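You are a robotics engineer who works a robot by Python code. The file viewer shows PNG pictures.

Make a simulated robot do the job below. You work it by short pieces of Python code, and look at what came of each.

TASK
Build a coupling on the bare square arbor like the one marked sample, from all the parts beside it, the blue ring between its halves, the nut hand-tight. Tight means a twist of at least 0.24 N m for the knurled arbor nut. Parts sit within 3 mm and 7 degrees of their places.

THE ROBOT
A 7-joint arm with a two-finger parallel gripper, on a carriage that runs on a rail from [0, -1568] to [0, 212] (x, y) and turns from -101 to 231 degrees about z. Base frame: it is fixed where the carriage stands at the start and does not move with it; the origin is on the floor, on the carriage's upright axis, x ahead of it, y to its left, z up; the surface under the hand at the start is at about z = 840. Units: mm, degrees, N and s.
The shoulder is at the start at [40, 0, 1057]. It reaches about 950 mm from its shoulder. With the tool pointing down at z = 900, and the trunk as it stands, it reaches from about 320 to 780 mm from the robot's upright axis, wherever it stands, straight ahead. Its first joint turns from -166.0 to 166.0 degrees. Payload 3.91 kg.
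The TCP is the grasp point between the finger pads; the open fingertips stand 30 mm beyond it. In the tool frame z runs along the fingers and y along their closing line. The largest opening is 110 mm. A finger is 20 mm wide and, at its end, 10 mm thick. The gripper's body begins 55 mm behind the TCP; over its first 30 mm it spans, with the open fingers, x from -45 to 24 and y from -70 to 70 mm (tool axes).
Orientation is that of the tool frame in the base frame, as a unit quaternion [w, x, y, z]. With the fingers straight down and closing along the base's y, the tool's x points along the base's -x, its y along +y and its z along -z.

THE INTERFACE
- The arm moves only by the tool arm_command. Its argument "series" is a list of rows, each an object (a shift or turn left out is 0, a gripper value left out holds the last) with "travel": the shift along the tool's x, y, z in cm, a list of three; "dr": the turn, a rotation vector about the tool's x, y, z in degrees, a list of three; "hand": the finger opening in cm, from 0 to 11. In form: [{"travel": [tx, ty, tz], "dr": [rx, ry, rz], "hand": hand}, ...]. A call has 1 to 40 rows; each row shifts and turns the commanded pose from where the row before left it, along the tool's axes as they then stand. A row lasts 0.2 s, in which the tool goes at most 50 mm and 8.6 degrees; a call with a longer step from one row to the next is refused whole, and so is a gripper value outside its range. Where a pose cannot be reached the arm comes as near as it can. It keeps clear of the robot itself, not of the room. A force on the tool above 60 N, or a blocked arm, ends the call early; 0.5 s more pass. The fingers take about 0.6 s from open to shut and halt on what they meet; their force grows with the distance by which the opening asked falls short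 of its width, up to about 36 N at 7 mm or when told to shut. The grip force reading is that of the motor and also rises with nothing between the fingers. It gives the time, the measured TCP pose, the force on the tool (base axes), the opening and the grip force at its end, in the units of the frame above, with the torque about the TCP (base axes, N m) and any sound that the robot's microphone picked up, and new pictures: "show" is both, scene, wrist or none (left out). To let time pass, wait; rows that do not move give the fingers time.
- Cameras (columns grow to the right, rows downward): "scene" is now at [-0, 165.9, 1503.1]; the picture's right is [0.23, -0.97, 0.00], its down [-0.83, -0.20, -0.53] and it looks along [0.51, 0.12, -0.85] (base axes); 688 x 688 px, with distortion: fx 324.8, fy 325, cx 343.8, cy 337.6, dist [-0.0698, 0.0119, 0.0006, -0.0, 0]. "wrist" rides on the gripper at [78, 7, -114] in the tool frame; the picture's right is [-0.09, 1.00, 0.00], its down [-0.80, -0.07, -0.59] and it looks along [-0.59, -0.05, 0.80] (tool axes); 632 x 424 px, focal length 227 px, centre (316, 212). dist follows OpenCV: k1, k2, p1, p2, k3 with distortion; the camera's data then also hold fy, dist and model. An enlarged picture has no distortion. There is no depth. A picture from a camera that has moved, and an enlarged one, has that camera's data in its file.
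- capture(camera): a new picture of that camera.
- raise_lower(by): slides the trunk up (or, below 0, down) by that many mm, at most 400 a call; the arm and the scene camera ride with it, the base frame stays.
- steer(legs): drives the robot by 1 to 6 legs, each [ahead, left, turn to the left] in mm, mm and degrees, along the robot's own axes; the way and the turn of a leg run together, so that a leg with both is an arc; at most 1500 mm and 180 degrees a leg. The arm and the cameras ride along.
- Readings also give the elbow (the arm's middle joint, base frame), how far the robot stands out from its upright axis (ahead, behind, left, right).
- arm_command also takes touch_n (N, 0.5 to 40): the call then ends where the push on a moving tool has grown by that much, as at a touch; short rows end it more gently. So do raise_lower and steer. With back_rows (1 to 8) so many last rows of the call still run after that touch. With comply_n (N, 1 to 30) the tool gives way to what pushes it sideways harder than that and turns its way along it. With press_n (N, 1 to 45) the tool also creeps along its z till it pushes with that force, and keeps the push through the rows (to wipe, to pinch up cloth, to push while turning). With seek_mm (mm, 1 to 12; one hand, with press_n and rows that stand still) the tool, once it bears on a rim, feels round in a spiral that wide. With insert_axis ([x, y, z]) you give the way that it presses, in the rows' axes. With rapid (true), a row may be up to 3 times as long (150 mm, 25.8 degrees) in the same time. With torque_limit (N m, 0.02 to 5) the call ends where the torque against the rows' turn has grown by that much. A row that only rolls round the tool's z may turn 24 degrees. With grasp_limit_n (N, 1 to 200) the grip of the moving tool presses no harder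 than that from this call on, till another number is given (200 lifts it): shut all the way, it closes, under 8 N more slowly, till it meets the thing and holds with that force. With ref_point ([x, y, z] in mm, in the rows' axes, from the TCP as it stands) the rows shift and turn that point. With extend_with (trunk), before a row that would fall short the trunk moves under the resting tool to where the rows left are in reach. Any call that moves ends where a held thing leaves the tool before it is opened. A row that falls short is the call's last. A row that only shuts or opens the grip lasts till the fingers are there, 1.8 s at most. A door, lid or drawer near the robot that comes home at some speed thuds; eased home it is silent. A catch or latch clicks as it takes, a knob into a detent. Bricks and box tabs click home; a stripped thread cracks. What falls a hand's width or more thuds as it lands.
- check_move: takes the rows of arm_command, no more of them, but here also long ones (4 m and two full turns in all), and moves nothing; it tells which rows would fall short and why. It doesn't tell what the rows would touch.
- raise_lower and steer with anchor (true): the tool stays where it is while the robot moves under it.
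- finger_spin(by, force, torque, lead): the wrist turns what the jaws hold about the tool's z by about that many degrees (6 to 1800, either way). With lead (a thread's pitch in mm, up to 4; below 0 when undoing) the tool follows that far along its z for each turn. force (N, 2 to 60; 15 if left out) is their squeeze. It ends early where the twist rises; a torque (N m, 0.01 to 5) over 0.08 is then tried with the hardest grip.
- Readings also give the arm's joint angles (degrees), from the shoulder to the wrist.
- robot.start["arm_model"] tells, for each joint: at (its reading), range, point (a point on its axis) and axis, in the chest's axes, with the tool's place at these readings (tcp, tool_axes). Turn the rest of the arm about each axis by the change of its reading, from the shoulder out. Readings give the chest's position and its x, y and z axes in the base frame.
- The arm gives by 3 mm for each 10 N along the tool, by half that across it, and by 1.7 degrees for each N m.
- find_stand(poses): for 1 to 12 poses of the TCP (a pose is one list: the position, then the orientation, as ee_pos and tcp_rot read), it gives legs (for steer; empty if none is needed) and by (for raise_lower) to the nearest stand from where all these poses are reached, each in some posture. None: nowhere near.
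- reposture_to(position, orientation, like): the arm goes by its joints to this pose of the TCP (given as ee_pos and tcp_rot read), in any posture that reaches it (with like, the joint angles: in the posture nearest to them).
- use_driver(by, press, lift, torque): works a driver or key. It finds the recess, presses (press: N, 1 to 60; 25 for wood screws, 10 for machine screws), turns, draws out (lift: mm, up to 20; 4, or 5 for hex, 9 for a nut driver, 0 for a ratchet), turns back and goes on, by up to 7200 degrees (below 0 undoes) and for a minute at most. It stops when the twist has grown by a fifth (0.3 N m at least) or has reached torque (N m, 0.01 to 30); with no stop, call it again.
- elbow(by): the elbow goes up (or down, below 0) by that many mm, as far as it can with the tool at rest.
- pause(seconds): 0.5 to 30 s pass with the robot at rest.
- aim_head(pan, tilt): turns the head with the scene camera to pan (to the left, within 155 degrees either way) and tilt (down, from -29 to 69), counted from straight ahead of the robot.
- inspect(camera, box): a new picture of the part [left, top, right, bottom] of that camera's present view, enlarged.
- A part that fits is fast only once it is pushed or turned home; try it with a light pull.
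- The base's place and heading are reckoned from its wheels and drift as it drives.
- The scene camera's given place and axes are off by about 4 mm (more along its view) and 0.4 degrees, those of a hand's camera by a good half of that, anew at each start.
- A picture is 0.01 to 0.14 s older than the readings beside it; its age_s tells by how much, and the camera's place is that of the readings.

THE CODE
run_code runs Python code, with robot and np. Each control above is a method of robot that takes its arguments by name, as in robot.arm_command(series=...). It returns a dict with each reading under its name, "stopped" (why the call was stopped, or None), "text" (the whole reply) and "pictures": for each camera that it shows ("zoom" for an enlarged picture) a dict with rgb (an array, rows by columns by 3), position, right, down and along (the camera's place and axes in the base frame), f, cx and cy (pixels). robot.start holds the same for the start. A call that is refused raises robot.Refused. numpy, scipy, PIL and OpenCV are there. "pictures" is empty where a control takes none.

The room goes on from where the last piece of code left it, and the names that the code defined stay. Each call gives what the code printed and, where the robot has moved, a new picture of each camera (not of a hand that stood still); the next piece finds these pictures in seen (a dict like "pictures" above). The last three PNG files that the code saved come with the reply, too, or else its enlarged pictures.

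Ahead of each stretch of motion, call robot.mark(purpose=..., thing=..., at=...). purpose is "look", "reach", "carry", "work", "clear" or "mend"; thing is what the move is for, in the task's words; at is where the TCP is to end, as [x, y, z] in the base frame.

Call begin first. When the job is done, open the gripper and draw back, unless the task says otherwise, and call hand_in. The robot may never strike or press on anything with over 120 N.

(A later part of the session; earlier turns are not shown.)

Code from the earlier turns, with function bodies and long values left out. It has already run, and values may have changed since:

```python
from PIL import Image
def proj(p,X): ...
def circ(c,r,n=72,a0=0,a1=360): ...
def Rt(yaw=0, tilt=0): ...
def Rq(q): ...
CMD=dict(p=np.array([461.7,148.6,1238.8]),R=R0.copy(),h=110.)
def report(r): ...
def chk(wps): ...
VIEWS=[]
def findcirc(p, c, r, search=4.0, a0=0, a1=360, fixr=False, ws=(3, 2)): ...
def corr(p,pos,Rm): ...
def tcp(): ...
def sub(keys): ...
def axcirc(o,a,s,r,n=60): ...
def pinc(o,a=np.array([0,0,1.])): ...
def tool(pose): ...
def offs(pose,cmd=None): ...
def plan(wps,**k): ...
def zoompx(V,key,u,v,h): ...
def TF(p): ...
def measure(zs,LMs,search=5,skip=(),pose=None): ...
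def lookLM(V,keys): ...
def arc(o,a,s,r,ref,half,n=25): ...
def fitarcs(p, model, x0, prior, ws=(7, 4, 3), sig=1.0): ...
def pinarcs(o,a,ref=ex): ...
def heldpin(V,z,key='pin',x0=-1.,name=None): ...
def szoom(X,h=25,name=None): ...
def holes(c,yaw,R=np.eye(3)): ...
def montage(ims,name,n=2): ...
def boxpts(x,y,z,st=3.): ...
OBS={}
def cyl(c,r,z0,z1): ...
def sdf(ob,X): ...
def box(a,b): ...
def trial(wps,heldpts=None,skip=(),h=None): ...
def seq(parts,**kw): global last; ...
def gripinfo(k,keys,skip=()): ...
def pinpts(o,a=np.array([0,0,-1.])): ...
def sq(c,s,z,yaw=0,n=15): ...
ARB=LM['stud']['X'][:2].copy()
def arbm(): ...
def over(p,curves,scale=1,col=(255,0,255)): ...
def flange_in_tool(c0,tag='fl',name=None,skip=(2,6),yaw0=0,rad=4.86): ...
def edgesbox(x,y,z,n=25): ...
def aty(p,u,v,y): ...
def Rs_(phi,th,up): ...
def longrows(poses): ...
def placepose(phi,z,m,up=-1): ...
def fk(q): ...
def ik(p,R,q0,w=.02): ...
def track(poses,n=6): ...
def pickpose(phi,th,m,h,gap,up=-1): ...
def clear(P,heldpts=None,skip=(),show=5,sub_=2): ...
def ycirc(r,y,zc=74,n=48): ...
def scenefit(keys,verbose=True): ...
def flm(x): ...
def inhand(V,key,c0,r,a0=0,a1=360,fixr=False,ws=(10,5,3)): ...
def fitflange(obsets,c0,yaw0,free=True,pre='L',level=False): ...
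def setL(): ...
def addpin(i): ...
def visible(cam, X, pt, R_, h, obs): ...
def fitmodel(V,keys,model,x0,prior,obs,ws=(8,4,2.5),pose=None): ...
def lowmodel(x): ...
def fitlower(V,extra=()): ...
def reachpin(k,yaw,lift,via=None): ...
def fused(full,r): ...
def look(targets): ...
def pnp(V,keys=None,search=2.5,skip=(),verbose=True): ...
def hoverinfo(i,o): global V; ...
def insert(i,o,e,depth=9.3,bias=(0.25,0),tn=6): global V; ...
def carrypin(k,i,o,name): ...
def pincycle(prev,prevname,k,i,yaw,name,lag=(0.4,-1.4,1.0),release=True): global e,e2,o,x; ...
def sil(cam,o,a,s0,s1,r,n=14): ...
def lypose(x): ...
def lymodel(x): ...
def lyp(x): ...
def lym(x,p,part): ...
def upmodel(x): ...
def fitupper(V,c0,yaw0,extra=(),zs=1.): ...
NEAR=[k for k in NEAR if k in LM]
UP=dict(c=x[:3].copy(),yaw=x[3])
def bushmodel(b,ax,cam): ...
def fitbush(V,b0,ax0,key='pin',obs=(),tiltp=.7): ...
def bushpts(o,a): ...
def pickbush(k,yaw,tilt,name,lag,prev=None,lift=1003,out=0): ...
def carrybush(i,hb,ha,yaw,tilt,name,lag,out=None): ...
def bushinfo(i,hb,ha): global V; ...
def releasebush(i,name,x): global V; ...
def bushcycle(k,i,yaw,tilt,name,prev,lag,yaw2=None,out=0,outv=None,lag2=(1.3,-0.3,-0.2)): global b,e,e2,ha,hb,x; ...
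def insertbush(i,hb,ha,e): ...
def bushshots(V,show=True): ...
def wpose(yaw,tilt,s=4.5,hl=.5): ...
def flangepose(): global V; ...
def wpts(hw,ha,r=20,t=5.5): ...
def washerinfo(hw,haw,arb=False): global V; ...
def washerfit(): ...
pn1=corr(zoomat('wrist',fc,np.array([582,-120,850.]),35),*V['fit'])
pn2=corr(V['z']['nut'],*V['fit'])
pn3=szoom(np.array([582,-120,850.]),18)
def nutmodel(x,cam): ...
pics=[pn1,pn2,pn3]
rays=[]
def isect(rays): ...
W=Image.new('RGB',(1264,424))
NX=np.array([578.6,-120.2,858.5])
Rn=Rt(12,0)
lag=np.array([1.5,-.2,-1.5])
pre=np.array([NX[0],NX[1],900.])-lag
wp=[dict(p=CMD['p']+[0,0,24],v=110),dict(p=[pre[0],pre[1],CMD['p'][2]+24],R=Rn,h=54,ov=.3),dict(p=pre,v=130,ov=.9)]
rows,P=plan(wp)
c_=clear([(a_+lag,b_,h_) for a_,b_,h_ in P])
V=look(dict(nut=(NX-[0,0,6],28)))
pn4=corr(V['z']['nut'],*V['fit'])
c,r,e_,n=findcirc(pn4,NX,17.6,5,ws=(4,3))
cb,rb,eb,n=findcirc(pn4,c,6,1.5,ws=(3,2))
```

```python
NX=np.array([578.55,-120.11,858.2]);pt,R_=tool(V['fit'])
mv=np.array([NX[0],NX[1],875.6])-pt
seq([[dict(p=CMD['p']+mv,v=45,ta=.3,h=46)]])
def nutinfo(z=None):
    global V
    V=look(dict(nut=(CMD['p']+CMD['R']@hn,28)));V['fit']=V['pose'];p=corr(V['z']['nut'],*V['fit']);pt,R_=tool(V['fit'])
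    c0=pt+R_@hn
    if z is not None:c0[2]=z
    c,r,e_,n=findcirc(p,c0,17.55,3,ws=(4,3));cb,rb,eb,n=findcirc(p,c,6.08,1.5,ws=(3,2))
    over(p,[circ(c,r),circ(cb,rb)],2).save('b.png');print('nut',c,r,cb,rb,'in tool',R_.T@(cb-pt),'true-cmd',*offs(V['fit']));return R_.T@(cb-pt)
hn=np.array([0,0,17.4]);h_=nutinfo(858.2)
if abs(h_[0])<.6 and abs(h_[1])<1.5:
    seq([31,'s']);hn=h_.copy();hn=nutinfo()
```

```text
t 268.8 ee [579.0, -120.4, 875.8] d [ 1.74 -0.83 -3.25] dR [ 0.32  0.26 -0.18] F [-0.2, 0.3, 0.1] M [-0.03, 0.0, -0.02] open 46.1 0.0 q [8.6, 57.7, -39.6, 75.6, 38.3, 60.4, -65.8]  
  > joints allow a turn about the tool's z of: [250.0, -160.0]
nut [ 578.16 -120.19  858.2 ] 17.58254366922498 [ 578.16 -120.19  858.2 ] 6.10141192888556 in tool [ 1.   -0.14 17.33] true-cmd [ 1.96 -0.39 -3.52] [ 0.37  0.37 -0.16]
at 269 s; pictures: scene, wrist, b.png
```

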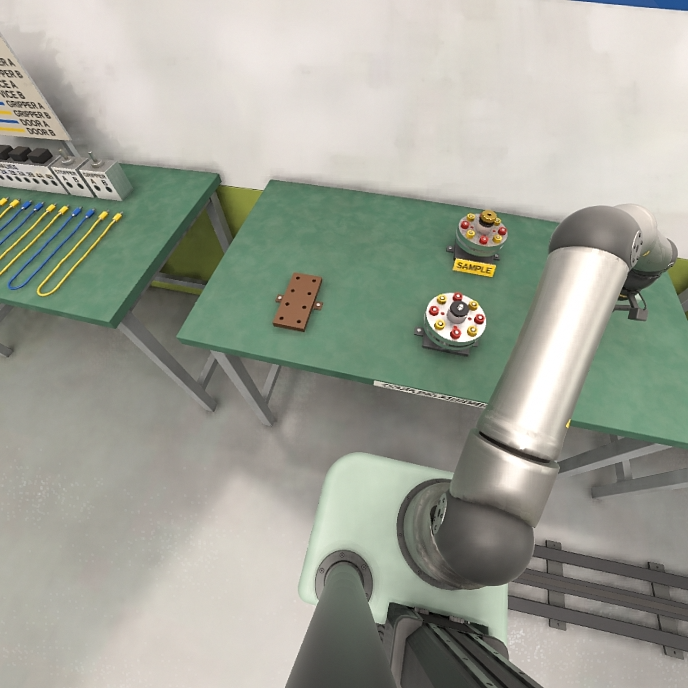

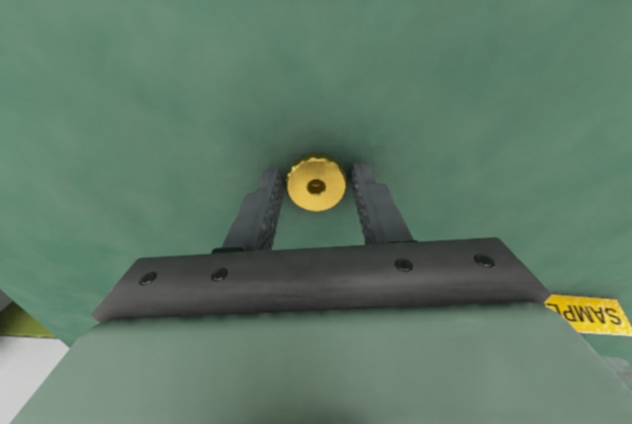

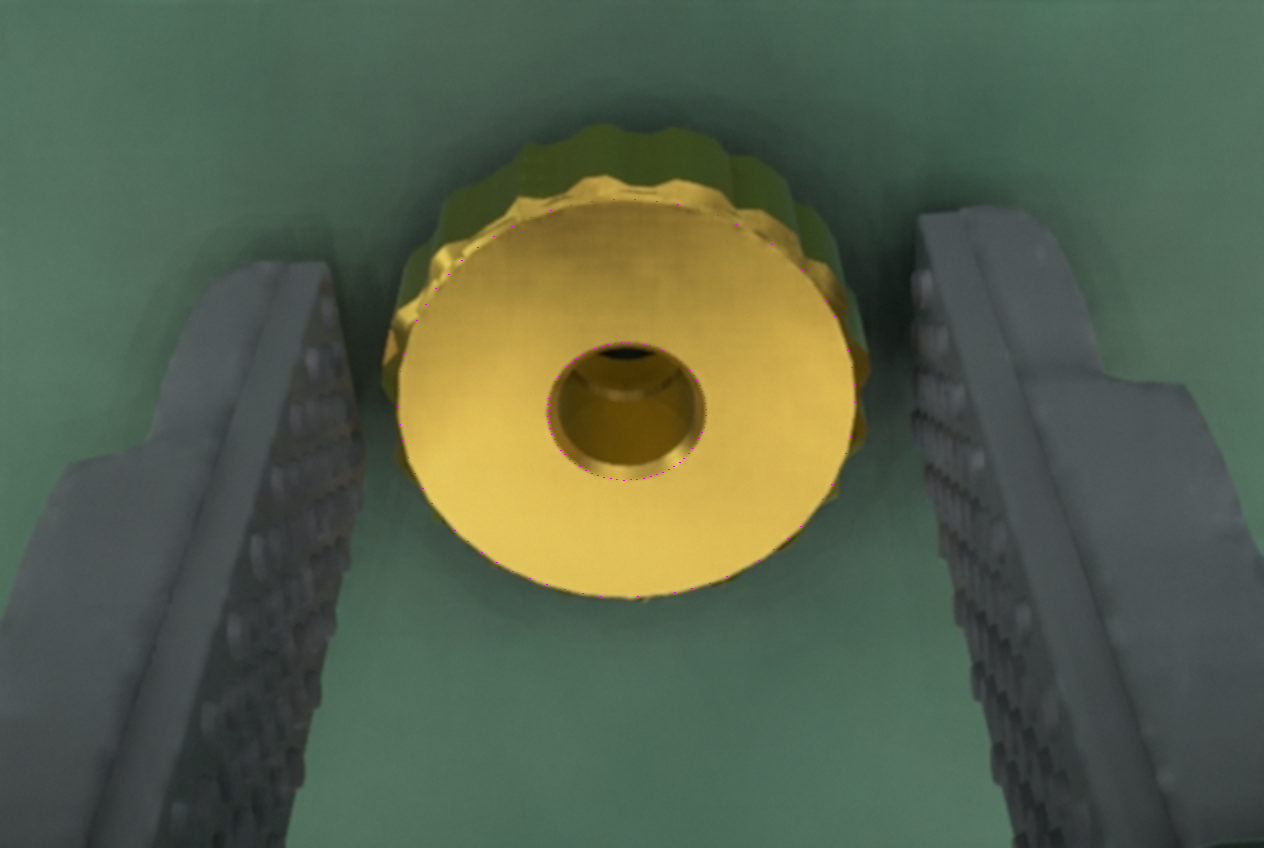

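```python
seq([[dict(p=CMD['p']+CMD['R']@np.array([.8,0,0]),v=10,ta=.1)],31,'s'])
hn=np.array([0,0,17.3]);hn=nutinfo(858.2)
```

```text
t 269.8 ee [578.7, -119.9, 876.6] d [ 2.22 -0.16 -2.45] dR [ 0.32  0.26 -0.18] F [-0.6, 1.1, -0.6] M [0.01, 0.01, -0.02] open 35.2 21.9 q [8.6, 57.5, -39.6, 75.9, 38.3, 60.4, -65.9]  
  > mean force: [-0.07, -0.03, -0.3]
  > joints allow a turn about the tool's z of: [250.0, -160.0]
nut [ 578.44 -119.81  858.2 ] 17.659830971239582 [ 578.43 -119.83  858.2 ] 6.1256440002859405 in tool [-0.25 -0.02 17.9 ] true-cmd [ 1.79 -0.23 -2.94] [ 0.33  0.32 -0.21]
at 270 s; pictures: scene, wrist, b.png
```

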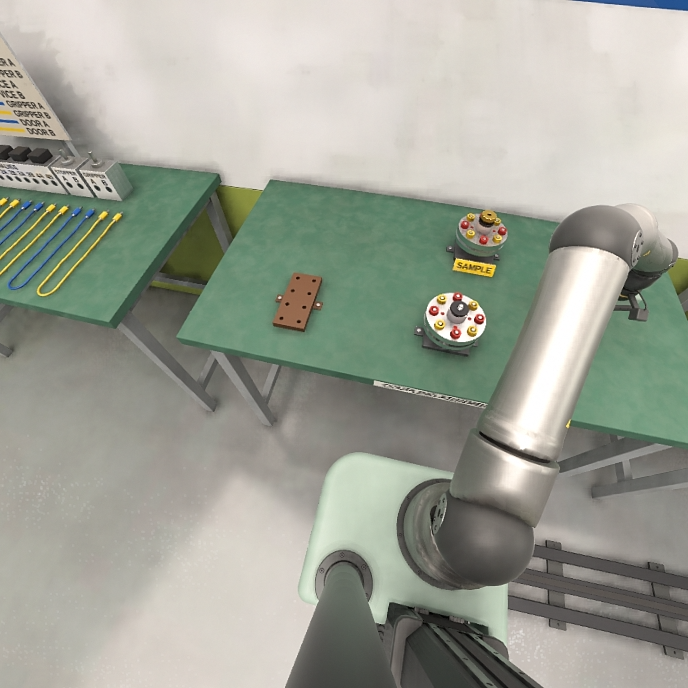

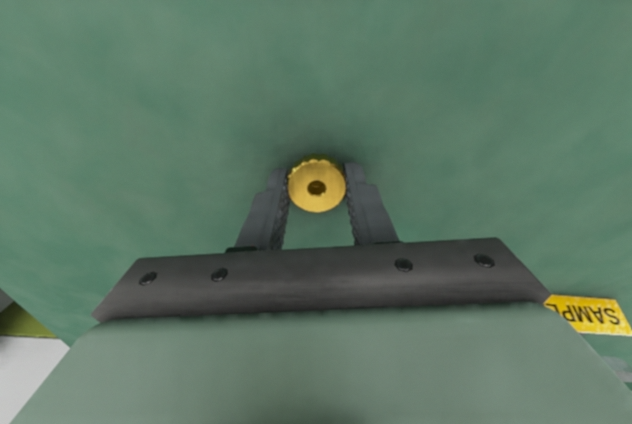

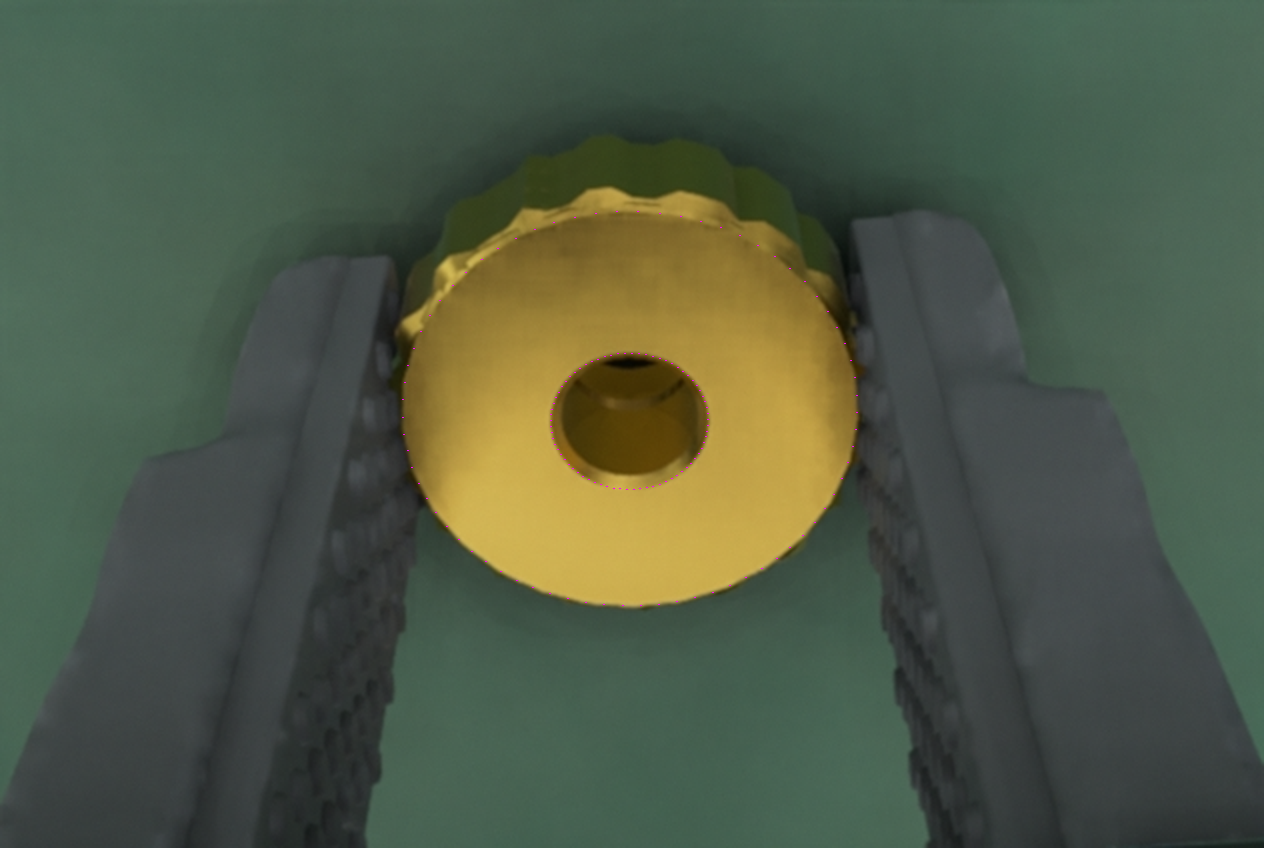

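```python
OBS.pop('nut');hnb=hn+[0,0,18.1];Rn=Rt(60,0);lag=np.array([2.1,0,-.8])
tg=np.array([*ARB,968.8])-Rn@hnb-lag
def npts():
    a=np.linspace(0,2*np.pi,40,endpoint=False);C=np.stack([np.cos(a),np.sin(a),0*a],1)
    return np.vstack([hn+19*C,hn+19*C+[0,0,11],hnb+12*C,hnb+6*C])
wp=[dict(p=[*CMD['p'][:2],tg[2]+7],v=150),dict(p=tg+[0,0,7],R=Rn,ov=.9),dict(p=tg,v=40,ov=.3)]
rows,P=plan(wp);c_=clear([(a_+lag,b_,37) for a_,b_,h_ in P],npts(),skip=[('held','table'),('finger','table')]);chk(wp)
assert c_>2.5
robot.mark(purpose='carry',thing='knurled arbor nut',at=(tg-[0,0,6]).tolist())
seq([wp])
def nutarb():
    global V
    V=look(dict(nut=(CMD['p']+CMD['R']@(hn+[0,0,10]),32),fl=(UP['c'],68),hub=([*ARB,945],26)));pnp(V,[k for k in NEAR if k!='stud'],verbose=False)
    p=corr(V['z']['nut'],*V['fit']);pt,R_=tool(V['fit']);c0=pt+R_@hn
    c,r,e_,n=findcirc(p,c0,17.6,2,ws=(4,3));cb,rb,eb,n=findcirc(p,c,6.1,1.,ws=(3,2))
    x=fitupper(V,UP['c'],UP['yaw'],[OBS['in%d'%j] for j in range(8)]+[OBS['washer2'],cyl(c0,19.5,c0[2]-18,c0[2])],zs=.5)
    print('nut top',cb,r,rb,'in tool',R_.T@(cb-pt),'true-cmd',*offs(V['fit']),'tool axis',R_[:,2]*57.3)
    print('nut - stud',cb[:2]-ARB,'via flange',cb[:2]-x[:2]+UPC-ARB,'bottom z',cb[2]-18.1)
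    g=(255*(p['rgb']/255.)**.7).astype(np.uint8)
    over(dict(p,rgb=g),[circ(c,r),circ(cb,rb),circ([*WC2,956.9],19.9)],2).save('b.png');return cb,x
UPC=np.array([459.45,222.3]);WC2=np.array([460.4,222.8])
cb,x=nutarb()
```

```text
clearance [(('held', 'stud'), 3.4), (('held', 'washer2'), 11.5), (('finger', 'stud'), 16.1), (('held', 'uhub2'), 17.2), (('finger', 'washer2'), 17.5)]
17 every row is in reach
t 273.5 ee [458.2, 221.5, 1003.9] d [ 0.45 -0.54 -1.7 ] dR [ 0.04  0.16 -0.16] F [-0.4, 0.3, -1.3] M [0.02, 0.02, -0.03] open 35.2 21.5 q [-36.2, 16.4, -38.9, 117.8, 13.4, 50.3, -70.1]  
  > joints allow a turn about the tool's z of: [290.0, -110.0]
upper [459.26 222.27 927.61  -0.15  -0.15  -0.09] e 0.34 218
nut top [459.06 221.41 986.2 ] 17.682006816831393 6.139082638303088 in tool [-0.2  -0.01 17.9 ] true-cmd [ 1.26 -0.82 -1.5 ] [0.07 0.18 0.07] tool axis [ -0.18   0.07 -57.3 ]
nut - stud [-0.94 -0.84] via flange [-0.76 -0.81] bottom z 968.0974481836186
at 273 s; pictures: scene, wrist, b.png
```

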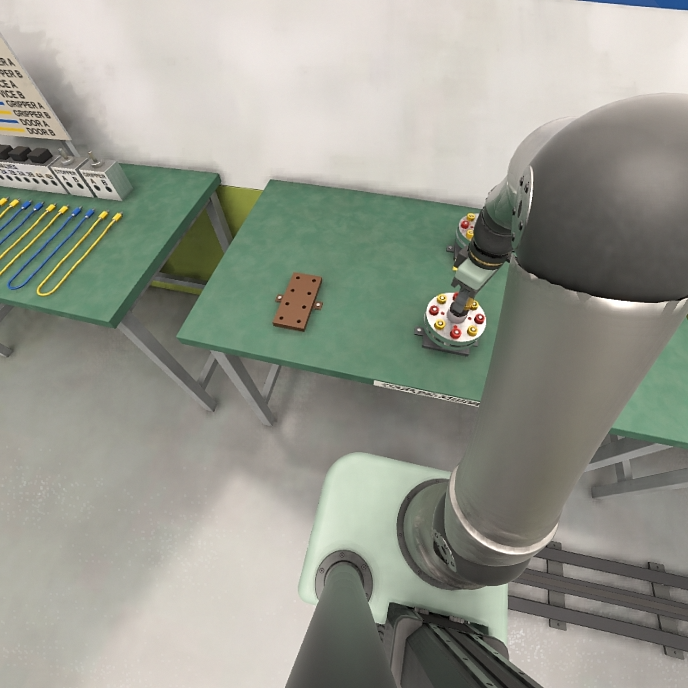

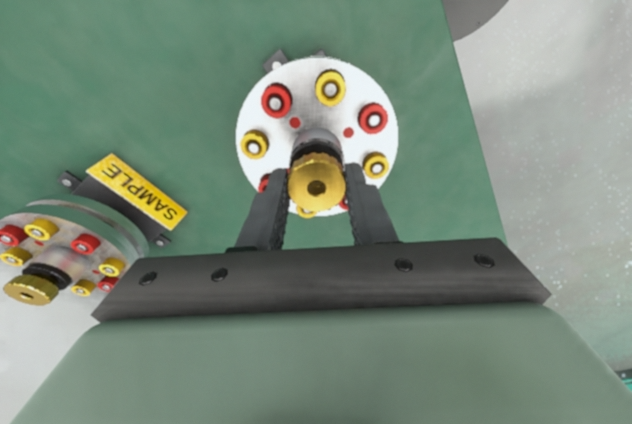

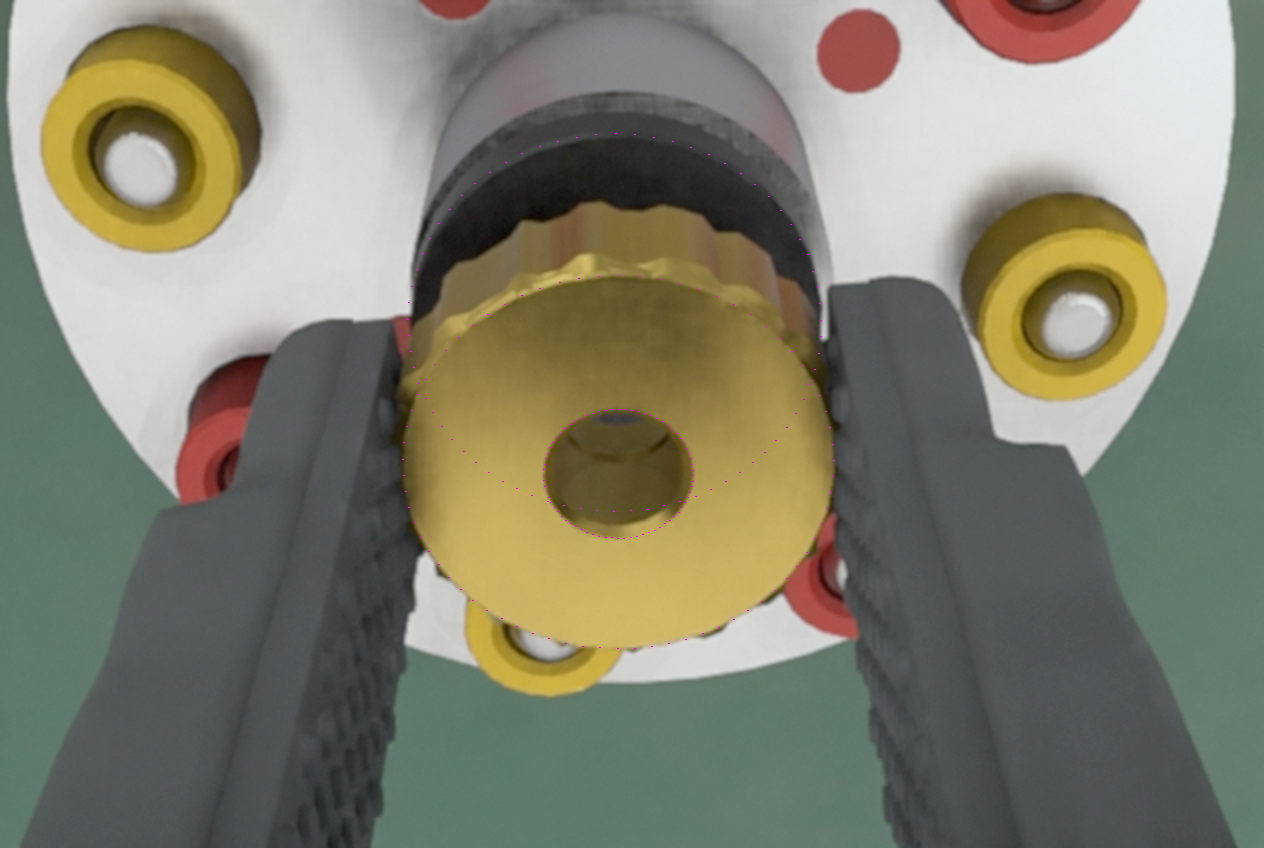

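```python
p1=CMD['p']+[.55,.55,-.6]
seq([[dict(p=p1,v=8,ta=.15),dict(p=p1+[0,0,-8],v=7,ta=.2,ov=0)]],touch_n=4)
cb,x=nutarb()
```

```text
t 275.3 ee [460.7, 223.0, 1000.0] d [2.4  0.41 0.  ] dR [0.04 0.16 0.  ] F [0.6, 0.1, -0.3] M [0.0, 0.02, -0.04] open 35.2 20.7 q [-35.9, 16.9, -38.5, 117.9, 13.8, 49.8, -70.4] STOP stopped in row 7: the force on the tool changed by as much as was asked; the commanded pose now lies on the row's line, as far along as the tool got
  > joints allow a turn about the tool's z of: [290.0, -110.0]
  > stopped in row 7: the force on the tool changed by as much as was asked; the commanded pose now lies on the row's line, as far along as the tool got
upper [459.69 222.42 927.75  -0.28  -0.13  -0.03] e 0.37 225
nut top [460.23 222.45 982.14] 17.637793266852388 6.117870828929 in tool [-0.04 -0.02 17.9 ] true-cmd [ 1.97 -0.19  0.05] [ 0.09  0.27 -0.05] tool axis [ -0.27   0.09 -57.3 ]
nut - stud [0.23 0.21] via flange [-0.02  0.09] bottom z 964.0435891888617
at 275 s; pictures: scene, wrist, b.png
```

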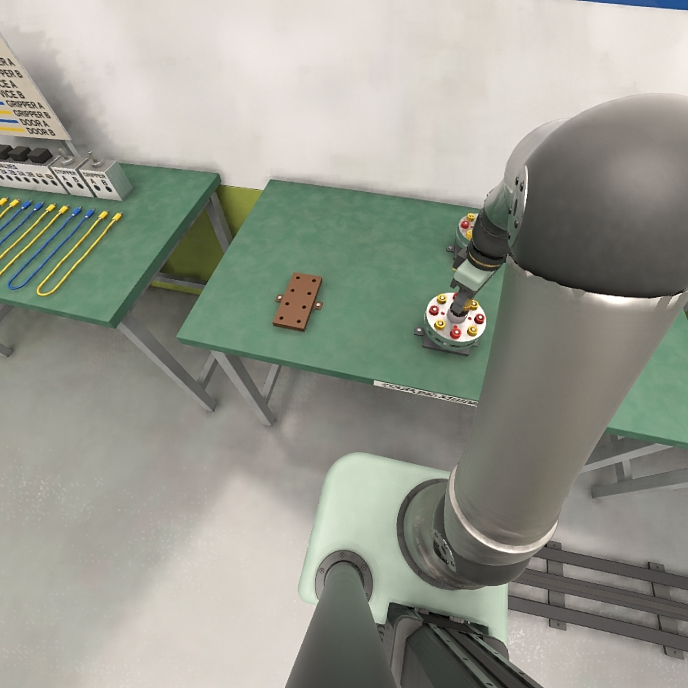

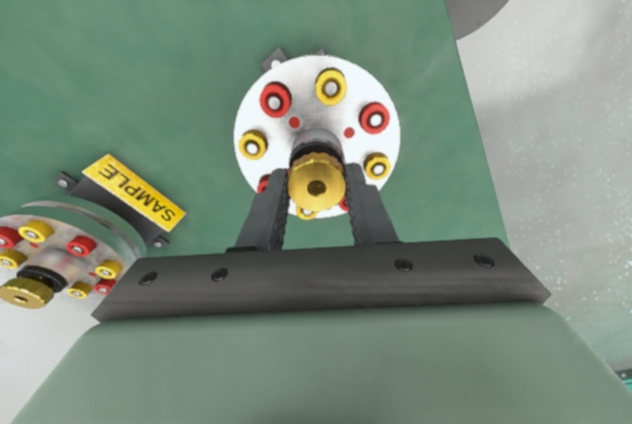

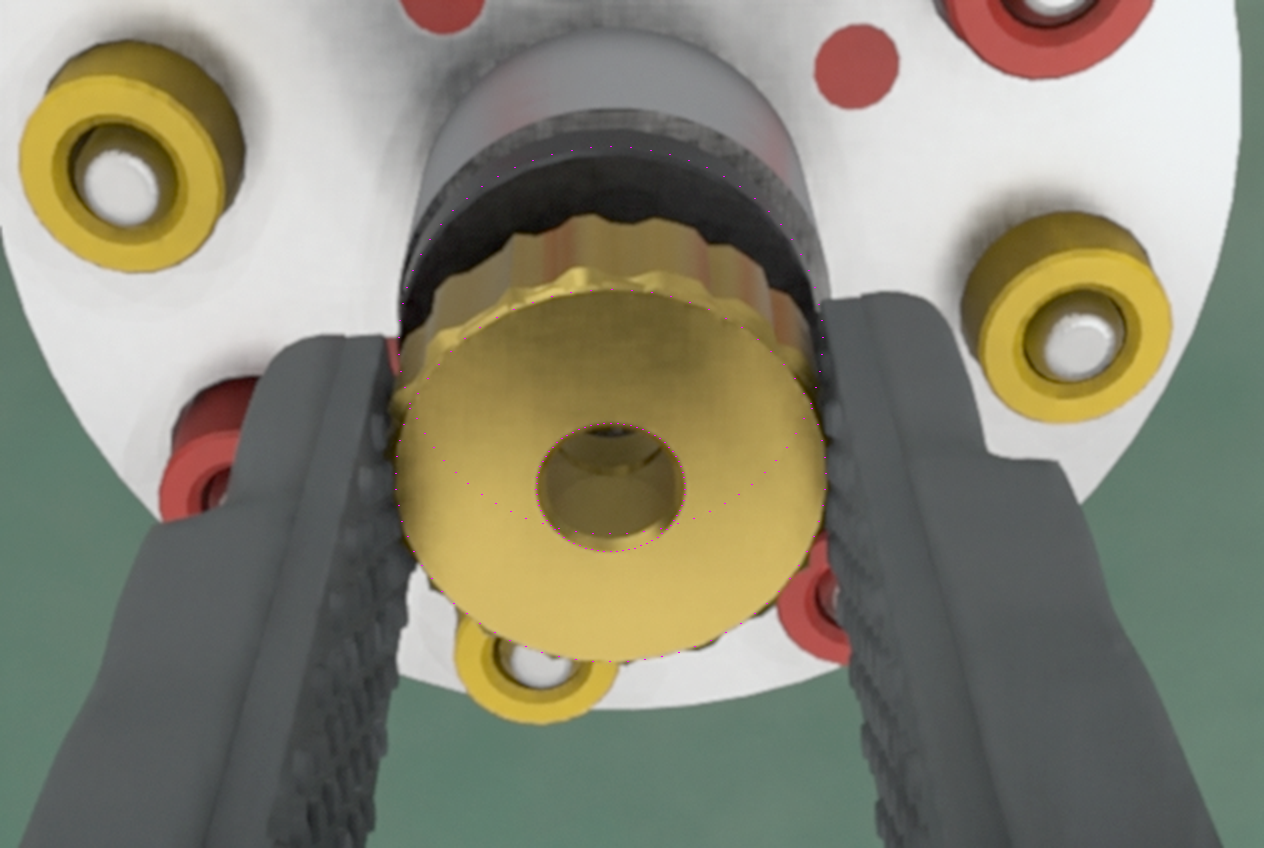

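```python
robot.mark(purpose='work',thing='knurled arbor nut',at=[460,222.3,993])
steps=[6,12,18]+[20]*10+[18,11,5];rows=[dict(travel=[0,0,0])]+[dict(dr=[0,0,s]) for s in steps]
print(sum(steps),robot.check_move(series=rows)['text'])
last=robot.arm_command(series=rows,press_n=5,torque_limit=.2)
def sync():
    R=Rq(last['tcp_rot']);yaw=np.degrees(np.arctan2(-R[0,1],R[1,1]));CMD['R']=Rt(yaw,0);CMD['p']=np.array([CMD['p'][0],CMD['p'][1],last['ee_pos'][2]]);print('yaw',yaw);report(last)
sync();cb,x=nutarb()
```

```text
270 every row is in reach
yaw 149.8711452518599
t 279.0 ee [460.0, 222.6, 999.0] d [1.7  0.01 0.  ] dR [0.37 0.49 0.  ] F [-4.1, 0.5, 3.5] M [0.1, -0.05, 0.02] open 35.2 21.5 q [-64.4, 50.0, -88.0, 117.7, 53.9, 71.8, 163.7]  
  > joints allow a turn about the tool's z of: [20.0, -360.0]
upper [459.64 222.29 927.55  -0.22  -0.04  -0.19] e 0.33 188
nut top [459.77 222.29 980.69] 17.662241491490228 6.107119016363591 in tool [-0.14 -0.05 17.9 ] true-cmd [ 1.68 -0.49 -0.41] [0.26 0.4  0.25] tool axis [ -0.4    0.25 -57.3 ]
nut - stud [-0.23  0.04] via flange [-0.42  0.06] bottom z 962.5913866918843
at 279 s; pictures: scene, wrist, b.png
```

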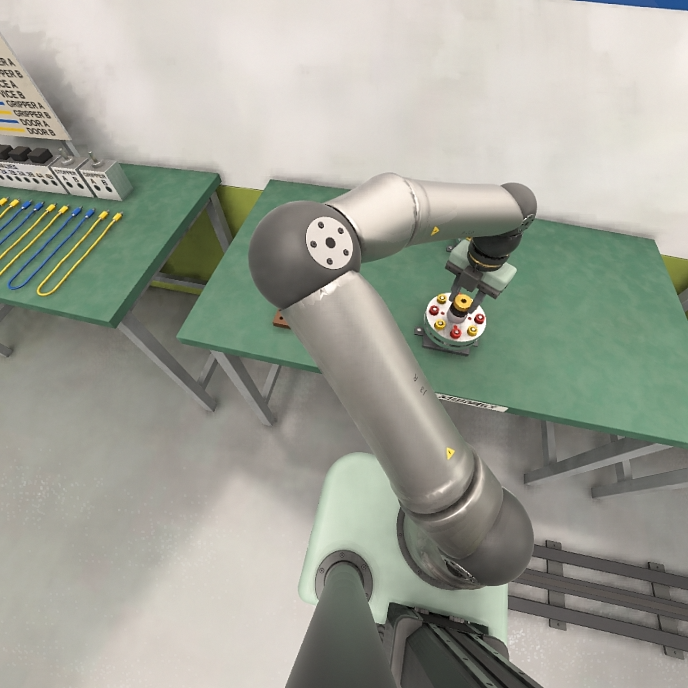

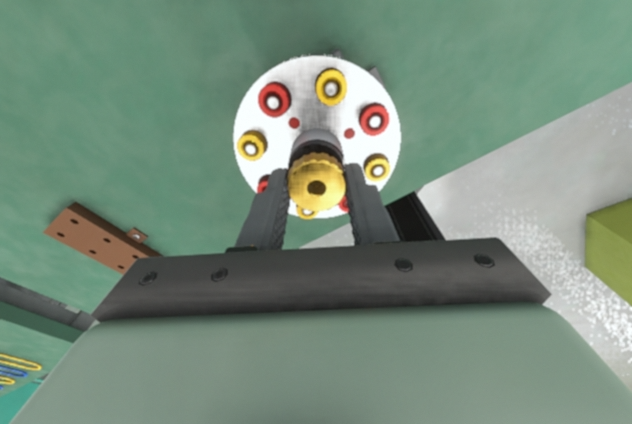

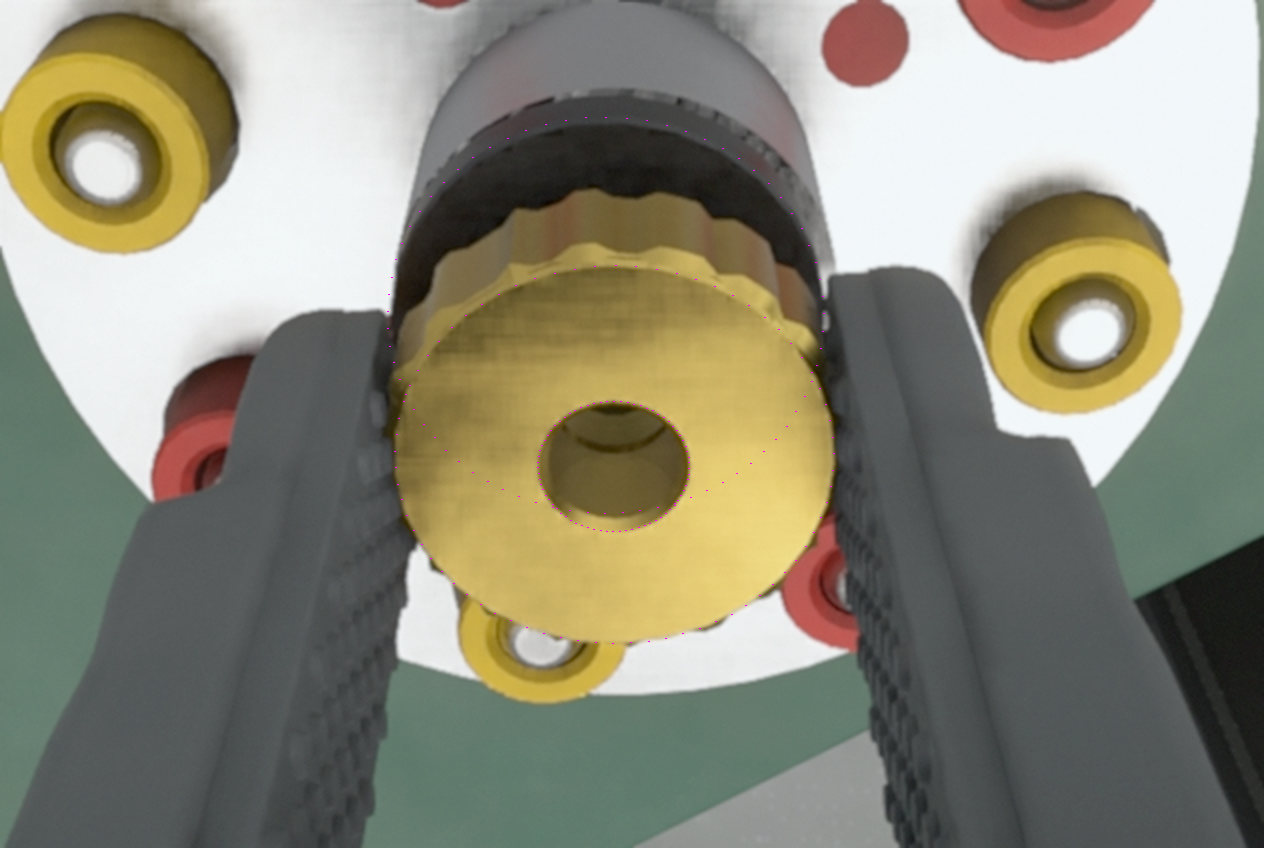

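```python
last=robot.finger_spin(by=720,force=15,torque=.36,lead=1.5)
print(last['text']);sync();CMD['h']=last['opening']
V=look(dict(nut=([*ARB,972],32),fl=(UP['c'],68),hub=([*ARB,945],26)));pnp(V,[k for k in NEAR if k!='stud'],verbose=False)
def nutz():
    p=corr(V['z']['nut'],*V['fit']);cam=p['position']
    x=fitupper(V,UP['c'],UP['yaw'],[OBS['in%d'%j] for j in range(8)]+[OBS['washer2'],cyl(ARB,19.5,957,981)],zs=.5)
    c,r,e_,n=findcirc(p,[*ARB,977],17.6,3,ws=(4,3));cb,rb,eb,n=findcirc(p,c,6.1,1.,ws=(3,2))
    A=ARB+(x[:2]-UPC);d=cb-cam;s=((A-cam[:2])@d[:2])/(d[:2]@d[:2]);X=cam+s*d
    print('nut top on stud axis',X,'radius there',r*s,'above flange face',X[2]-x[2])
    g=(255*(p['rgb']/255.)**.7).astype(np.uint8);over(dict(p,rgb=g),[circ(c,r),circ(cb,rb)],2).save('b.png')
nutz();szoom(np.array([*ARB,950.]),22,'a.png');
```

```text
clock: 325.7
ee_pos: [461.0, 222.8, 994.9]
tcp_rot: [-0.002, 0.965, -0.262, 0.0]
contact_force: [0.5, 0.0, -0.2]
mean force: [-0.15, 0.27, 0.0]
moment: [-0.02, 0.01, -0.02]
opening: 54.6
gripper_force: 0.1
joint angles: [-62.5, 38.3, -78.6, 118.4, 44.3, 61.4, 172.4]
elbow: [183.3, 402.3, 1351.5]
trunk travel left (down, up): [-500.0, 90.0]
robot x, y, heading: [3.1, 204.6, 0.2]
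stands out: [550.0, 209.0, 278.0, 1983.0]
chest position: [0.3, 204.9, 1056.0]
chest axes: [[1.0, 0.0, 0.0], [0.0, 1.0, 0.0], [0.0, 0.0, 1.0]]
head pan, tilt: [13.3, 58.2]
fingers rolled: 720.0
strokes: 5
yaw 149.6203097409289
t 325.7 ee [461.0, 222.8, 994.9] d [2.7  0.21 0.  ] dR [ 0.22 -0.06  0.  ] F [0.5, 0.0, -0.2] M [-0.02, 0.01, -0.02] open 54.6 0.1 q [-62.5, 38.3, -78.6, 118.4, 44.3, 61.4, 172.4]  
  > mean force: [-0.15, 0.27, 0.0]
  > fingers rolled: 720.0
  > strokes: 5
upper [459.9  222.48 927.29  -0.26   0.01  -0.19] e 0.33 187
nut top on stud axis [460.34 222.27 978.03] radius there 17.59511495927595 above flange face 50.740934430865195
at 326 s; pictures: scene, wrist, b.png, a.png
```

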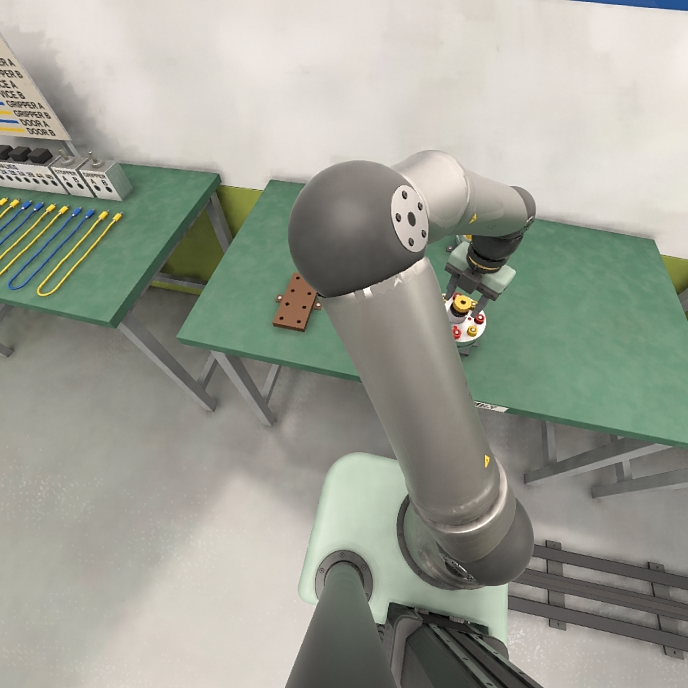

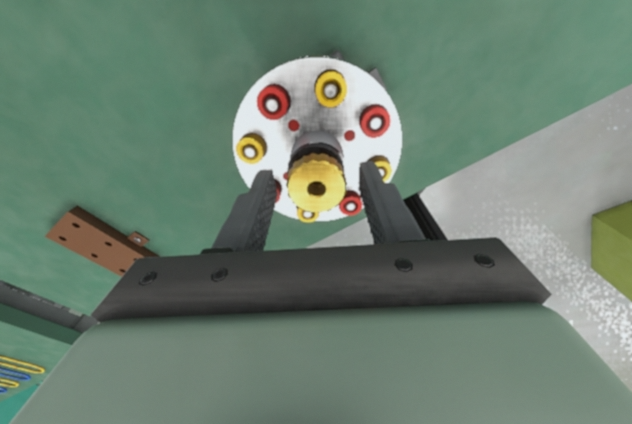

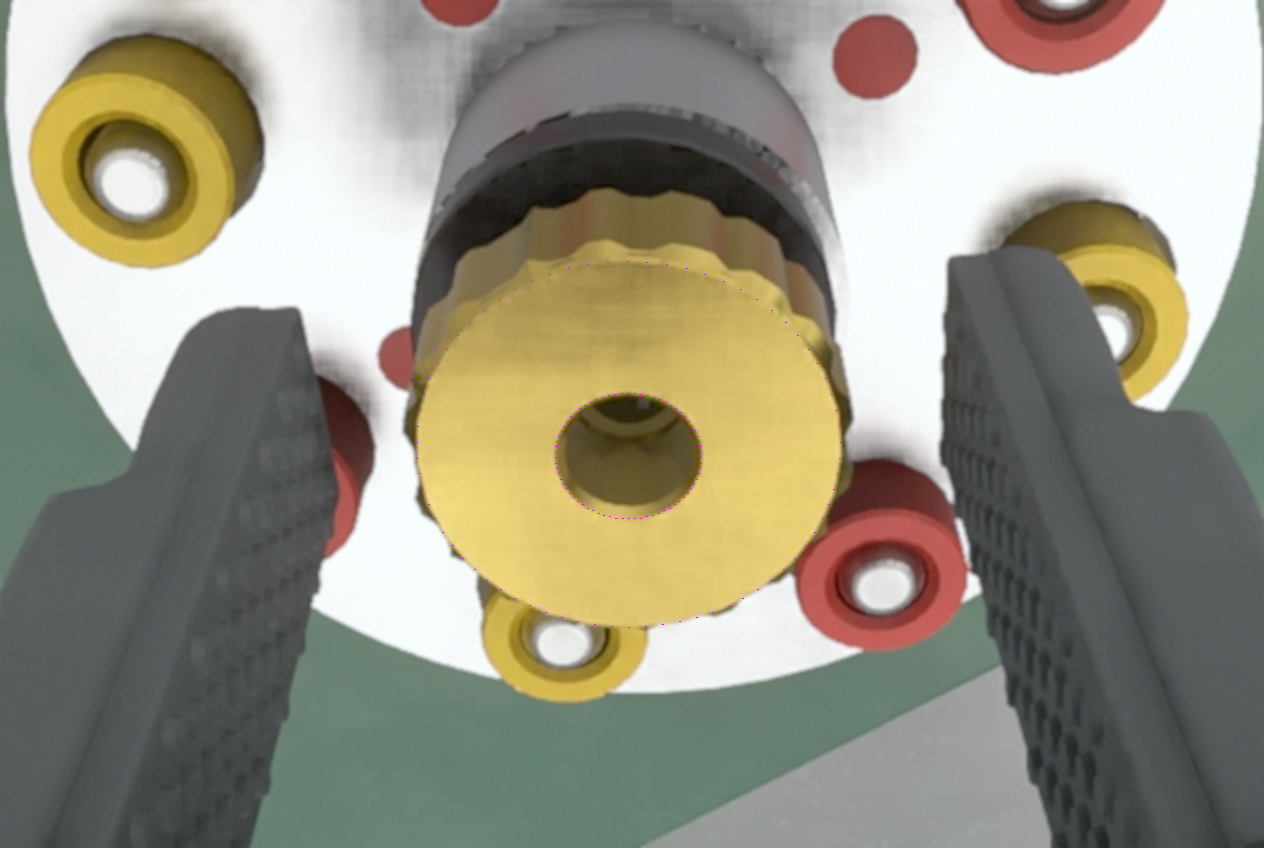

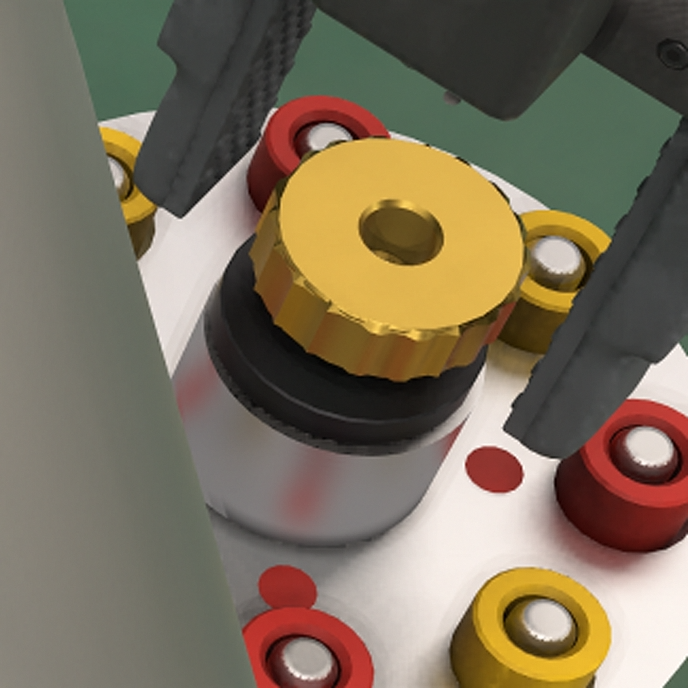

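```python
last=robot.finger_spin(by=1080,force=15,torque=.36,lead=1.5)
print(last['text']);sync();CMD['h']=last['opening']
V=look(dict(nut=([*ARB,972],32),fl=(UP['c'],68),hub=([*ARB,945],26)));pnp(V,[k for k in NEAR if k!='stud'],verbose=False)
nutz();szoom(np.array([*ARB,950.]),22,'a.png');
```

```text
clock: 382.1
ee_pos: [459.9, 220.8, 993.2]
tcp_rot: [-0.005, 0.845, 0.535, 0.001]
contact_force: [0.1, 0.2, 0.3]
mean force: [0.16, -0.17, -0.07]
moment: [0.03, -0.02, 0.03]
opening: 54.0
gripper_force: 0.1
joint angles: [-43.7, 20.2, -48.7, 118.4, 20.6, 50.1, 98.4]
elbow: [172.5, 287.7, 1404.7]
trunk travel left (down, up): [-501.0, 89.0]
robot x, y, heading: [3.1, 204.6, 0.2]
stands out: [523.0, 209.0, 259.0, 1983.0]
chest position: [0.3, 204.9, 1056.0]
chest axes: [[1.0, 0.0, 0.0], [0.0, 1.0, 0.0], [0.0, 0.0, 1.0]]
head pan, tilt: [13.3, 58.2]
fingers rolled: 624.0
strokes: 6
stopped: the twist at the wrist rose to the torque asked for
yaw -115.31975817577785
t 382.1 ee [459.9, 220.8, 993.2] d [ 1.6  -1.79  0.  ] dR [ 0.55  0.21 -0.  ] F [0.1, 0.2, 0.3] M [0.03, -0.02, 0.03] open 54.0 0.1 q [-43.7, 20.2, -48.7, 118.4, 20.6, 50.1, 98.4] STOP the twist at the wrist rose to the torque asked for
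  > mean force: [0.16, -0.17, -0.07]
  > fingers rolled: 624.0
  > strokes: 6
  > stopped: the twist at the wrist rose to the torque asked for
upper [459.77 222.3  927.15  -1.21   0.21  -0.05] e 0.3 153
nut top on stud axis [460.24 222.3  976.63] radius there 17.488067839412242 above flange face 49.474502780102625
at 382 s; pictures: scene, wrist, b.png, a.png
```

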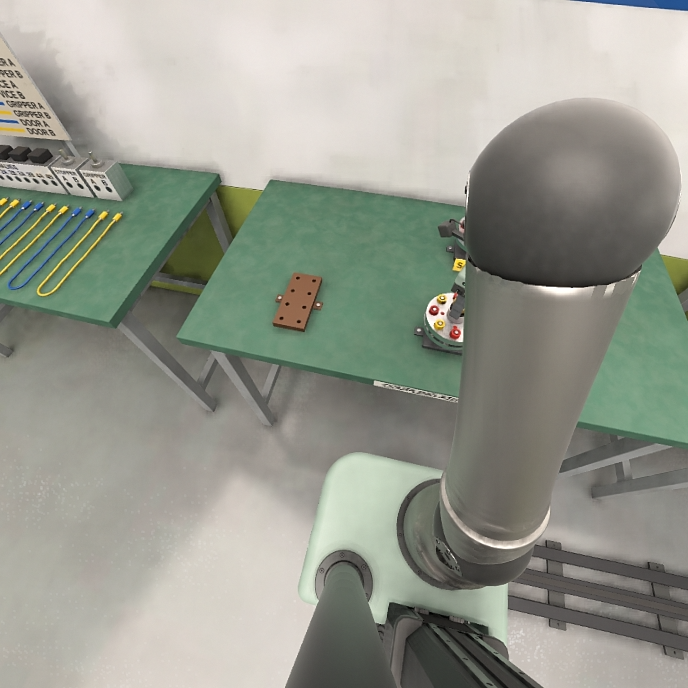

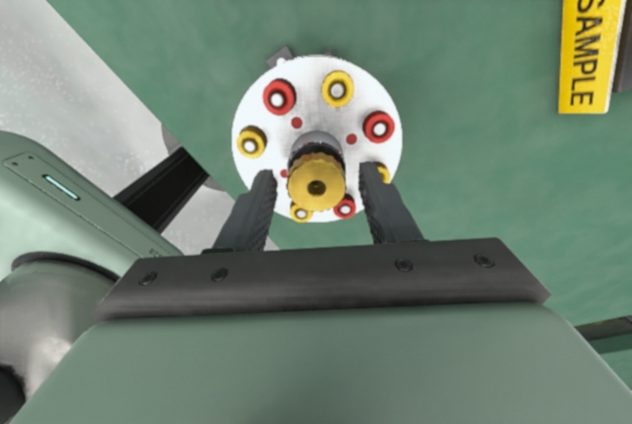

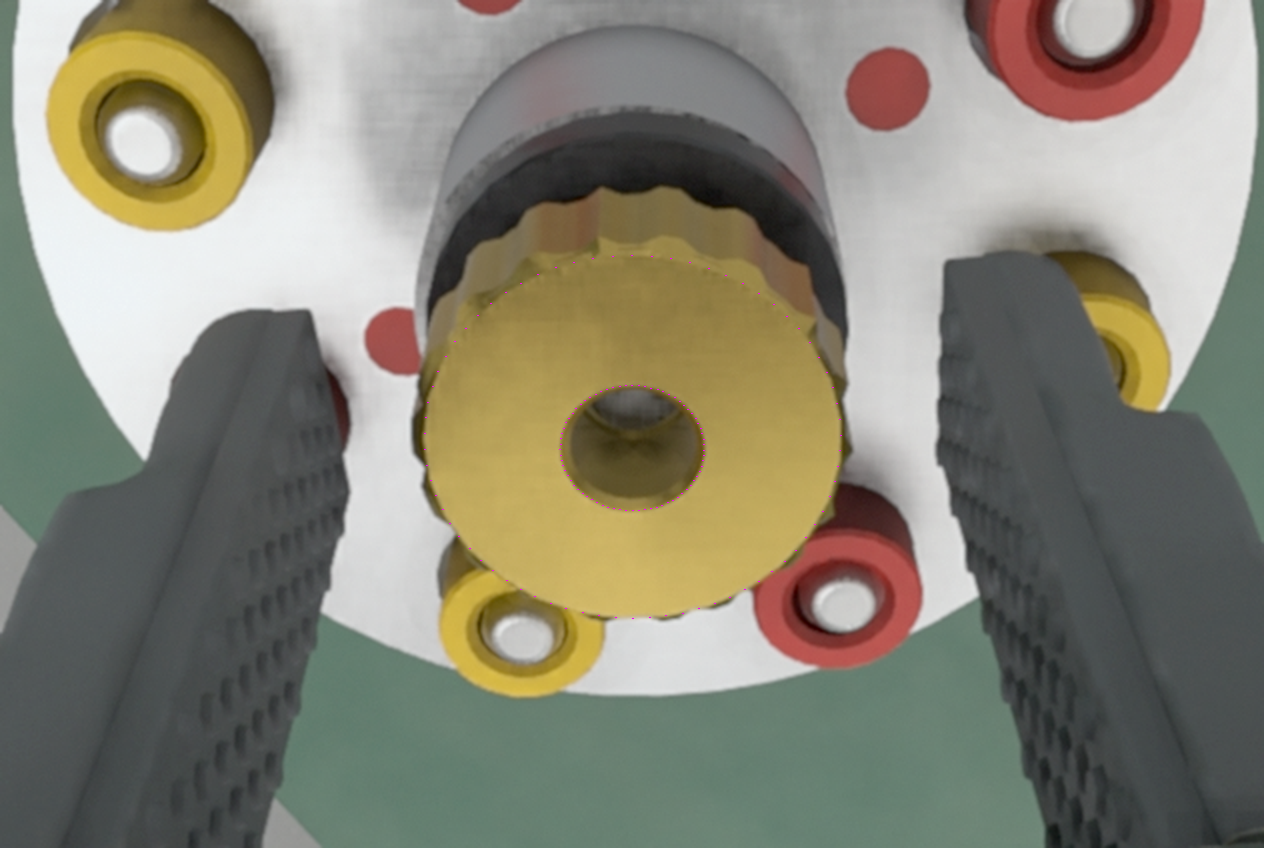

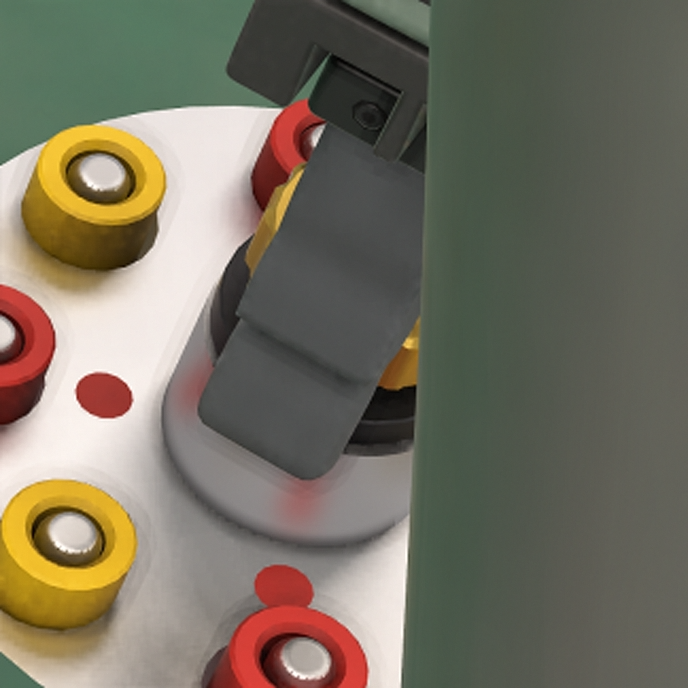

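```python
CMD['p']=np.array([458.3,221.8,994.]);OBS['nut2']=cyl(ARB,19.5,957,977)
wp=[dict(p=CMD['p']+[0,0,75],v=130),dict(p=[490,10,CMD['p'][2]+75],ov=.5)]
rows,P=plan(wp);c_=clear([(a_+[1.6,0,-.5],b_,h_) for a_,b_,h_ in P]);chk(wp)
assert c_>4
robot.mark(purpose='clear',thing='knurled arbor nut',at=wp[-1]['p'])
seq([wp])
def stack(c,name):
    p=szoom(np.array([*c,925.]),44 if c[0]<600 else 36);g=(255*(p['rgb']/255.)**.75).astype(np.uint8)
    cs=[circ([*c,975.4],17.6),circ([*c,956.9],19.9),circ([*c,927.5],66),circ([*c,903.2],66)]
    return over(dict(p,rgb=g),cs,1),Image.fromarray(g)
A=stack(ARB,'a');B=stack(np.array([769.5,162.]),'b')
for n,j in(('a.png',0),('b.png',1)):
    W=Image.new('RGB',(1376,688));W.paste(A[j],(0,0));W.paste(B[j],(688,0));W.save(n)
```

```text
clearance [(('finger', 'nut2'), 7.4), (('finger', 'washer2'), 11.0), (('finger', 'uhub2'), 15.6), (('finger', 'stud'), 21.9), (('finger', 'top7'), 27.5)]
11 every row is in reach
t 384.7 ee [493.1, 10.1, 1066.8] d [ 3.1  0.1 -2.2] dR [0.74 0.33 0.16] F [0.4, -0.6, -0.4] M [0.01, -0.03, 0.02] open 54.0 0.0 q [-15.2, 26.0, -50.8, 98.8, 22.3, 66.3, 73.1]  
  > joints allow a turn about the tool's z of: [130.0, -260.0]
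at 385 s; pictures: scene, wrist, a.png, b.png
```

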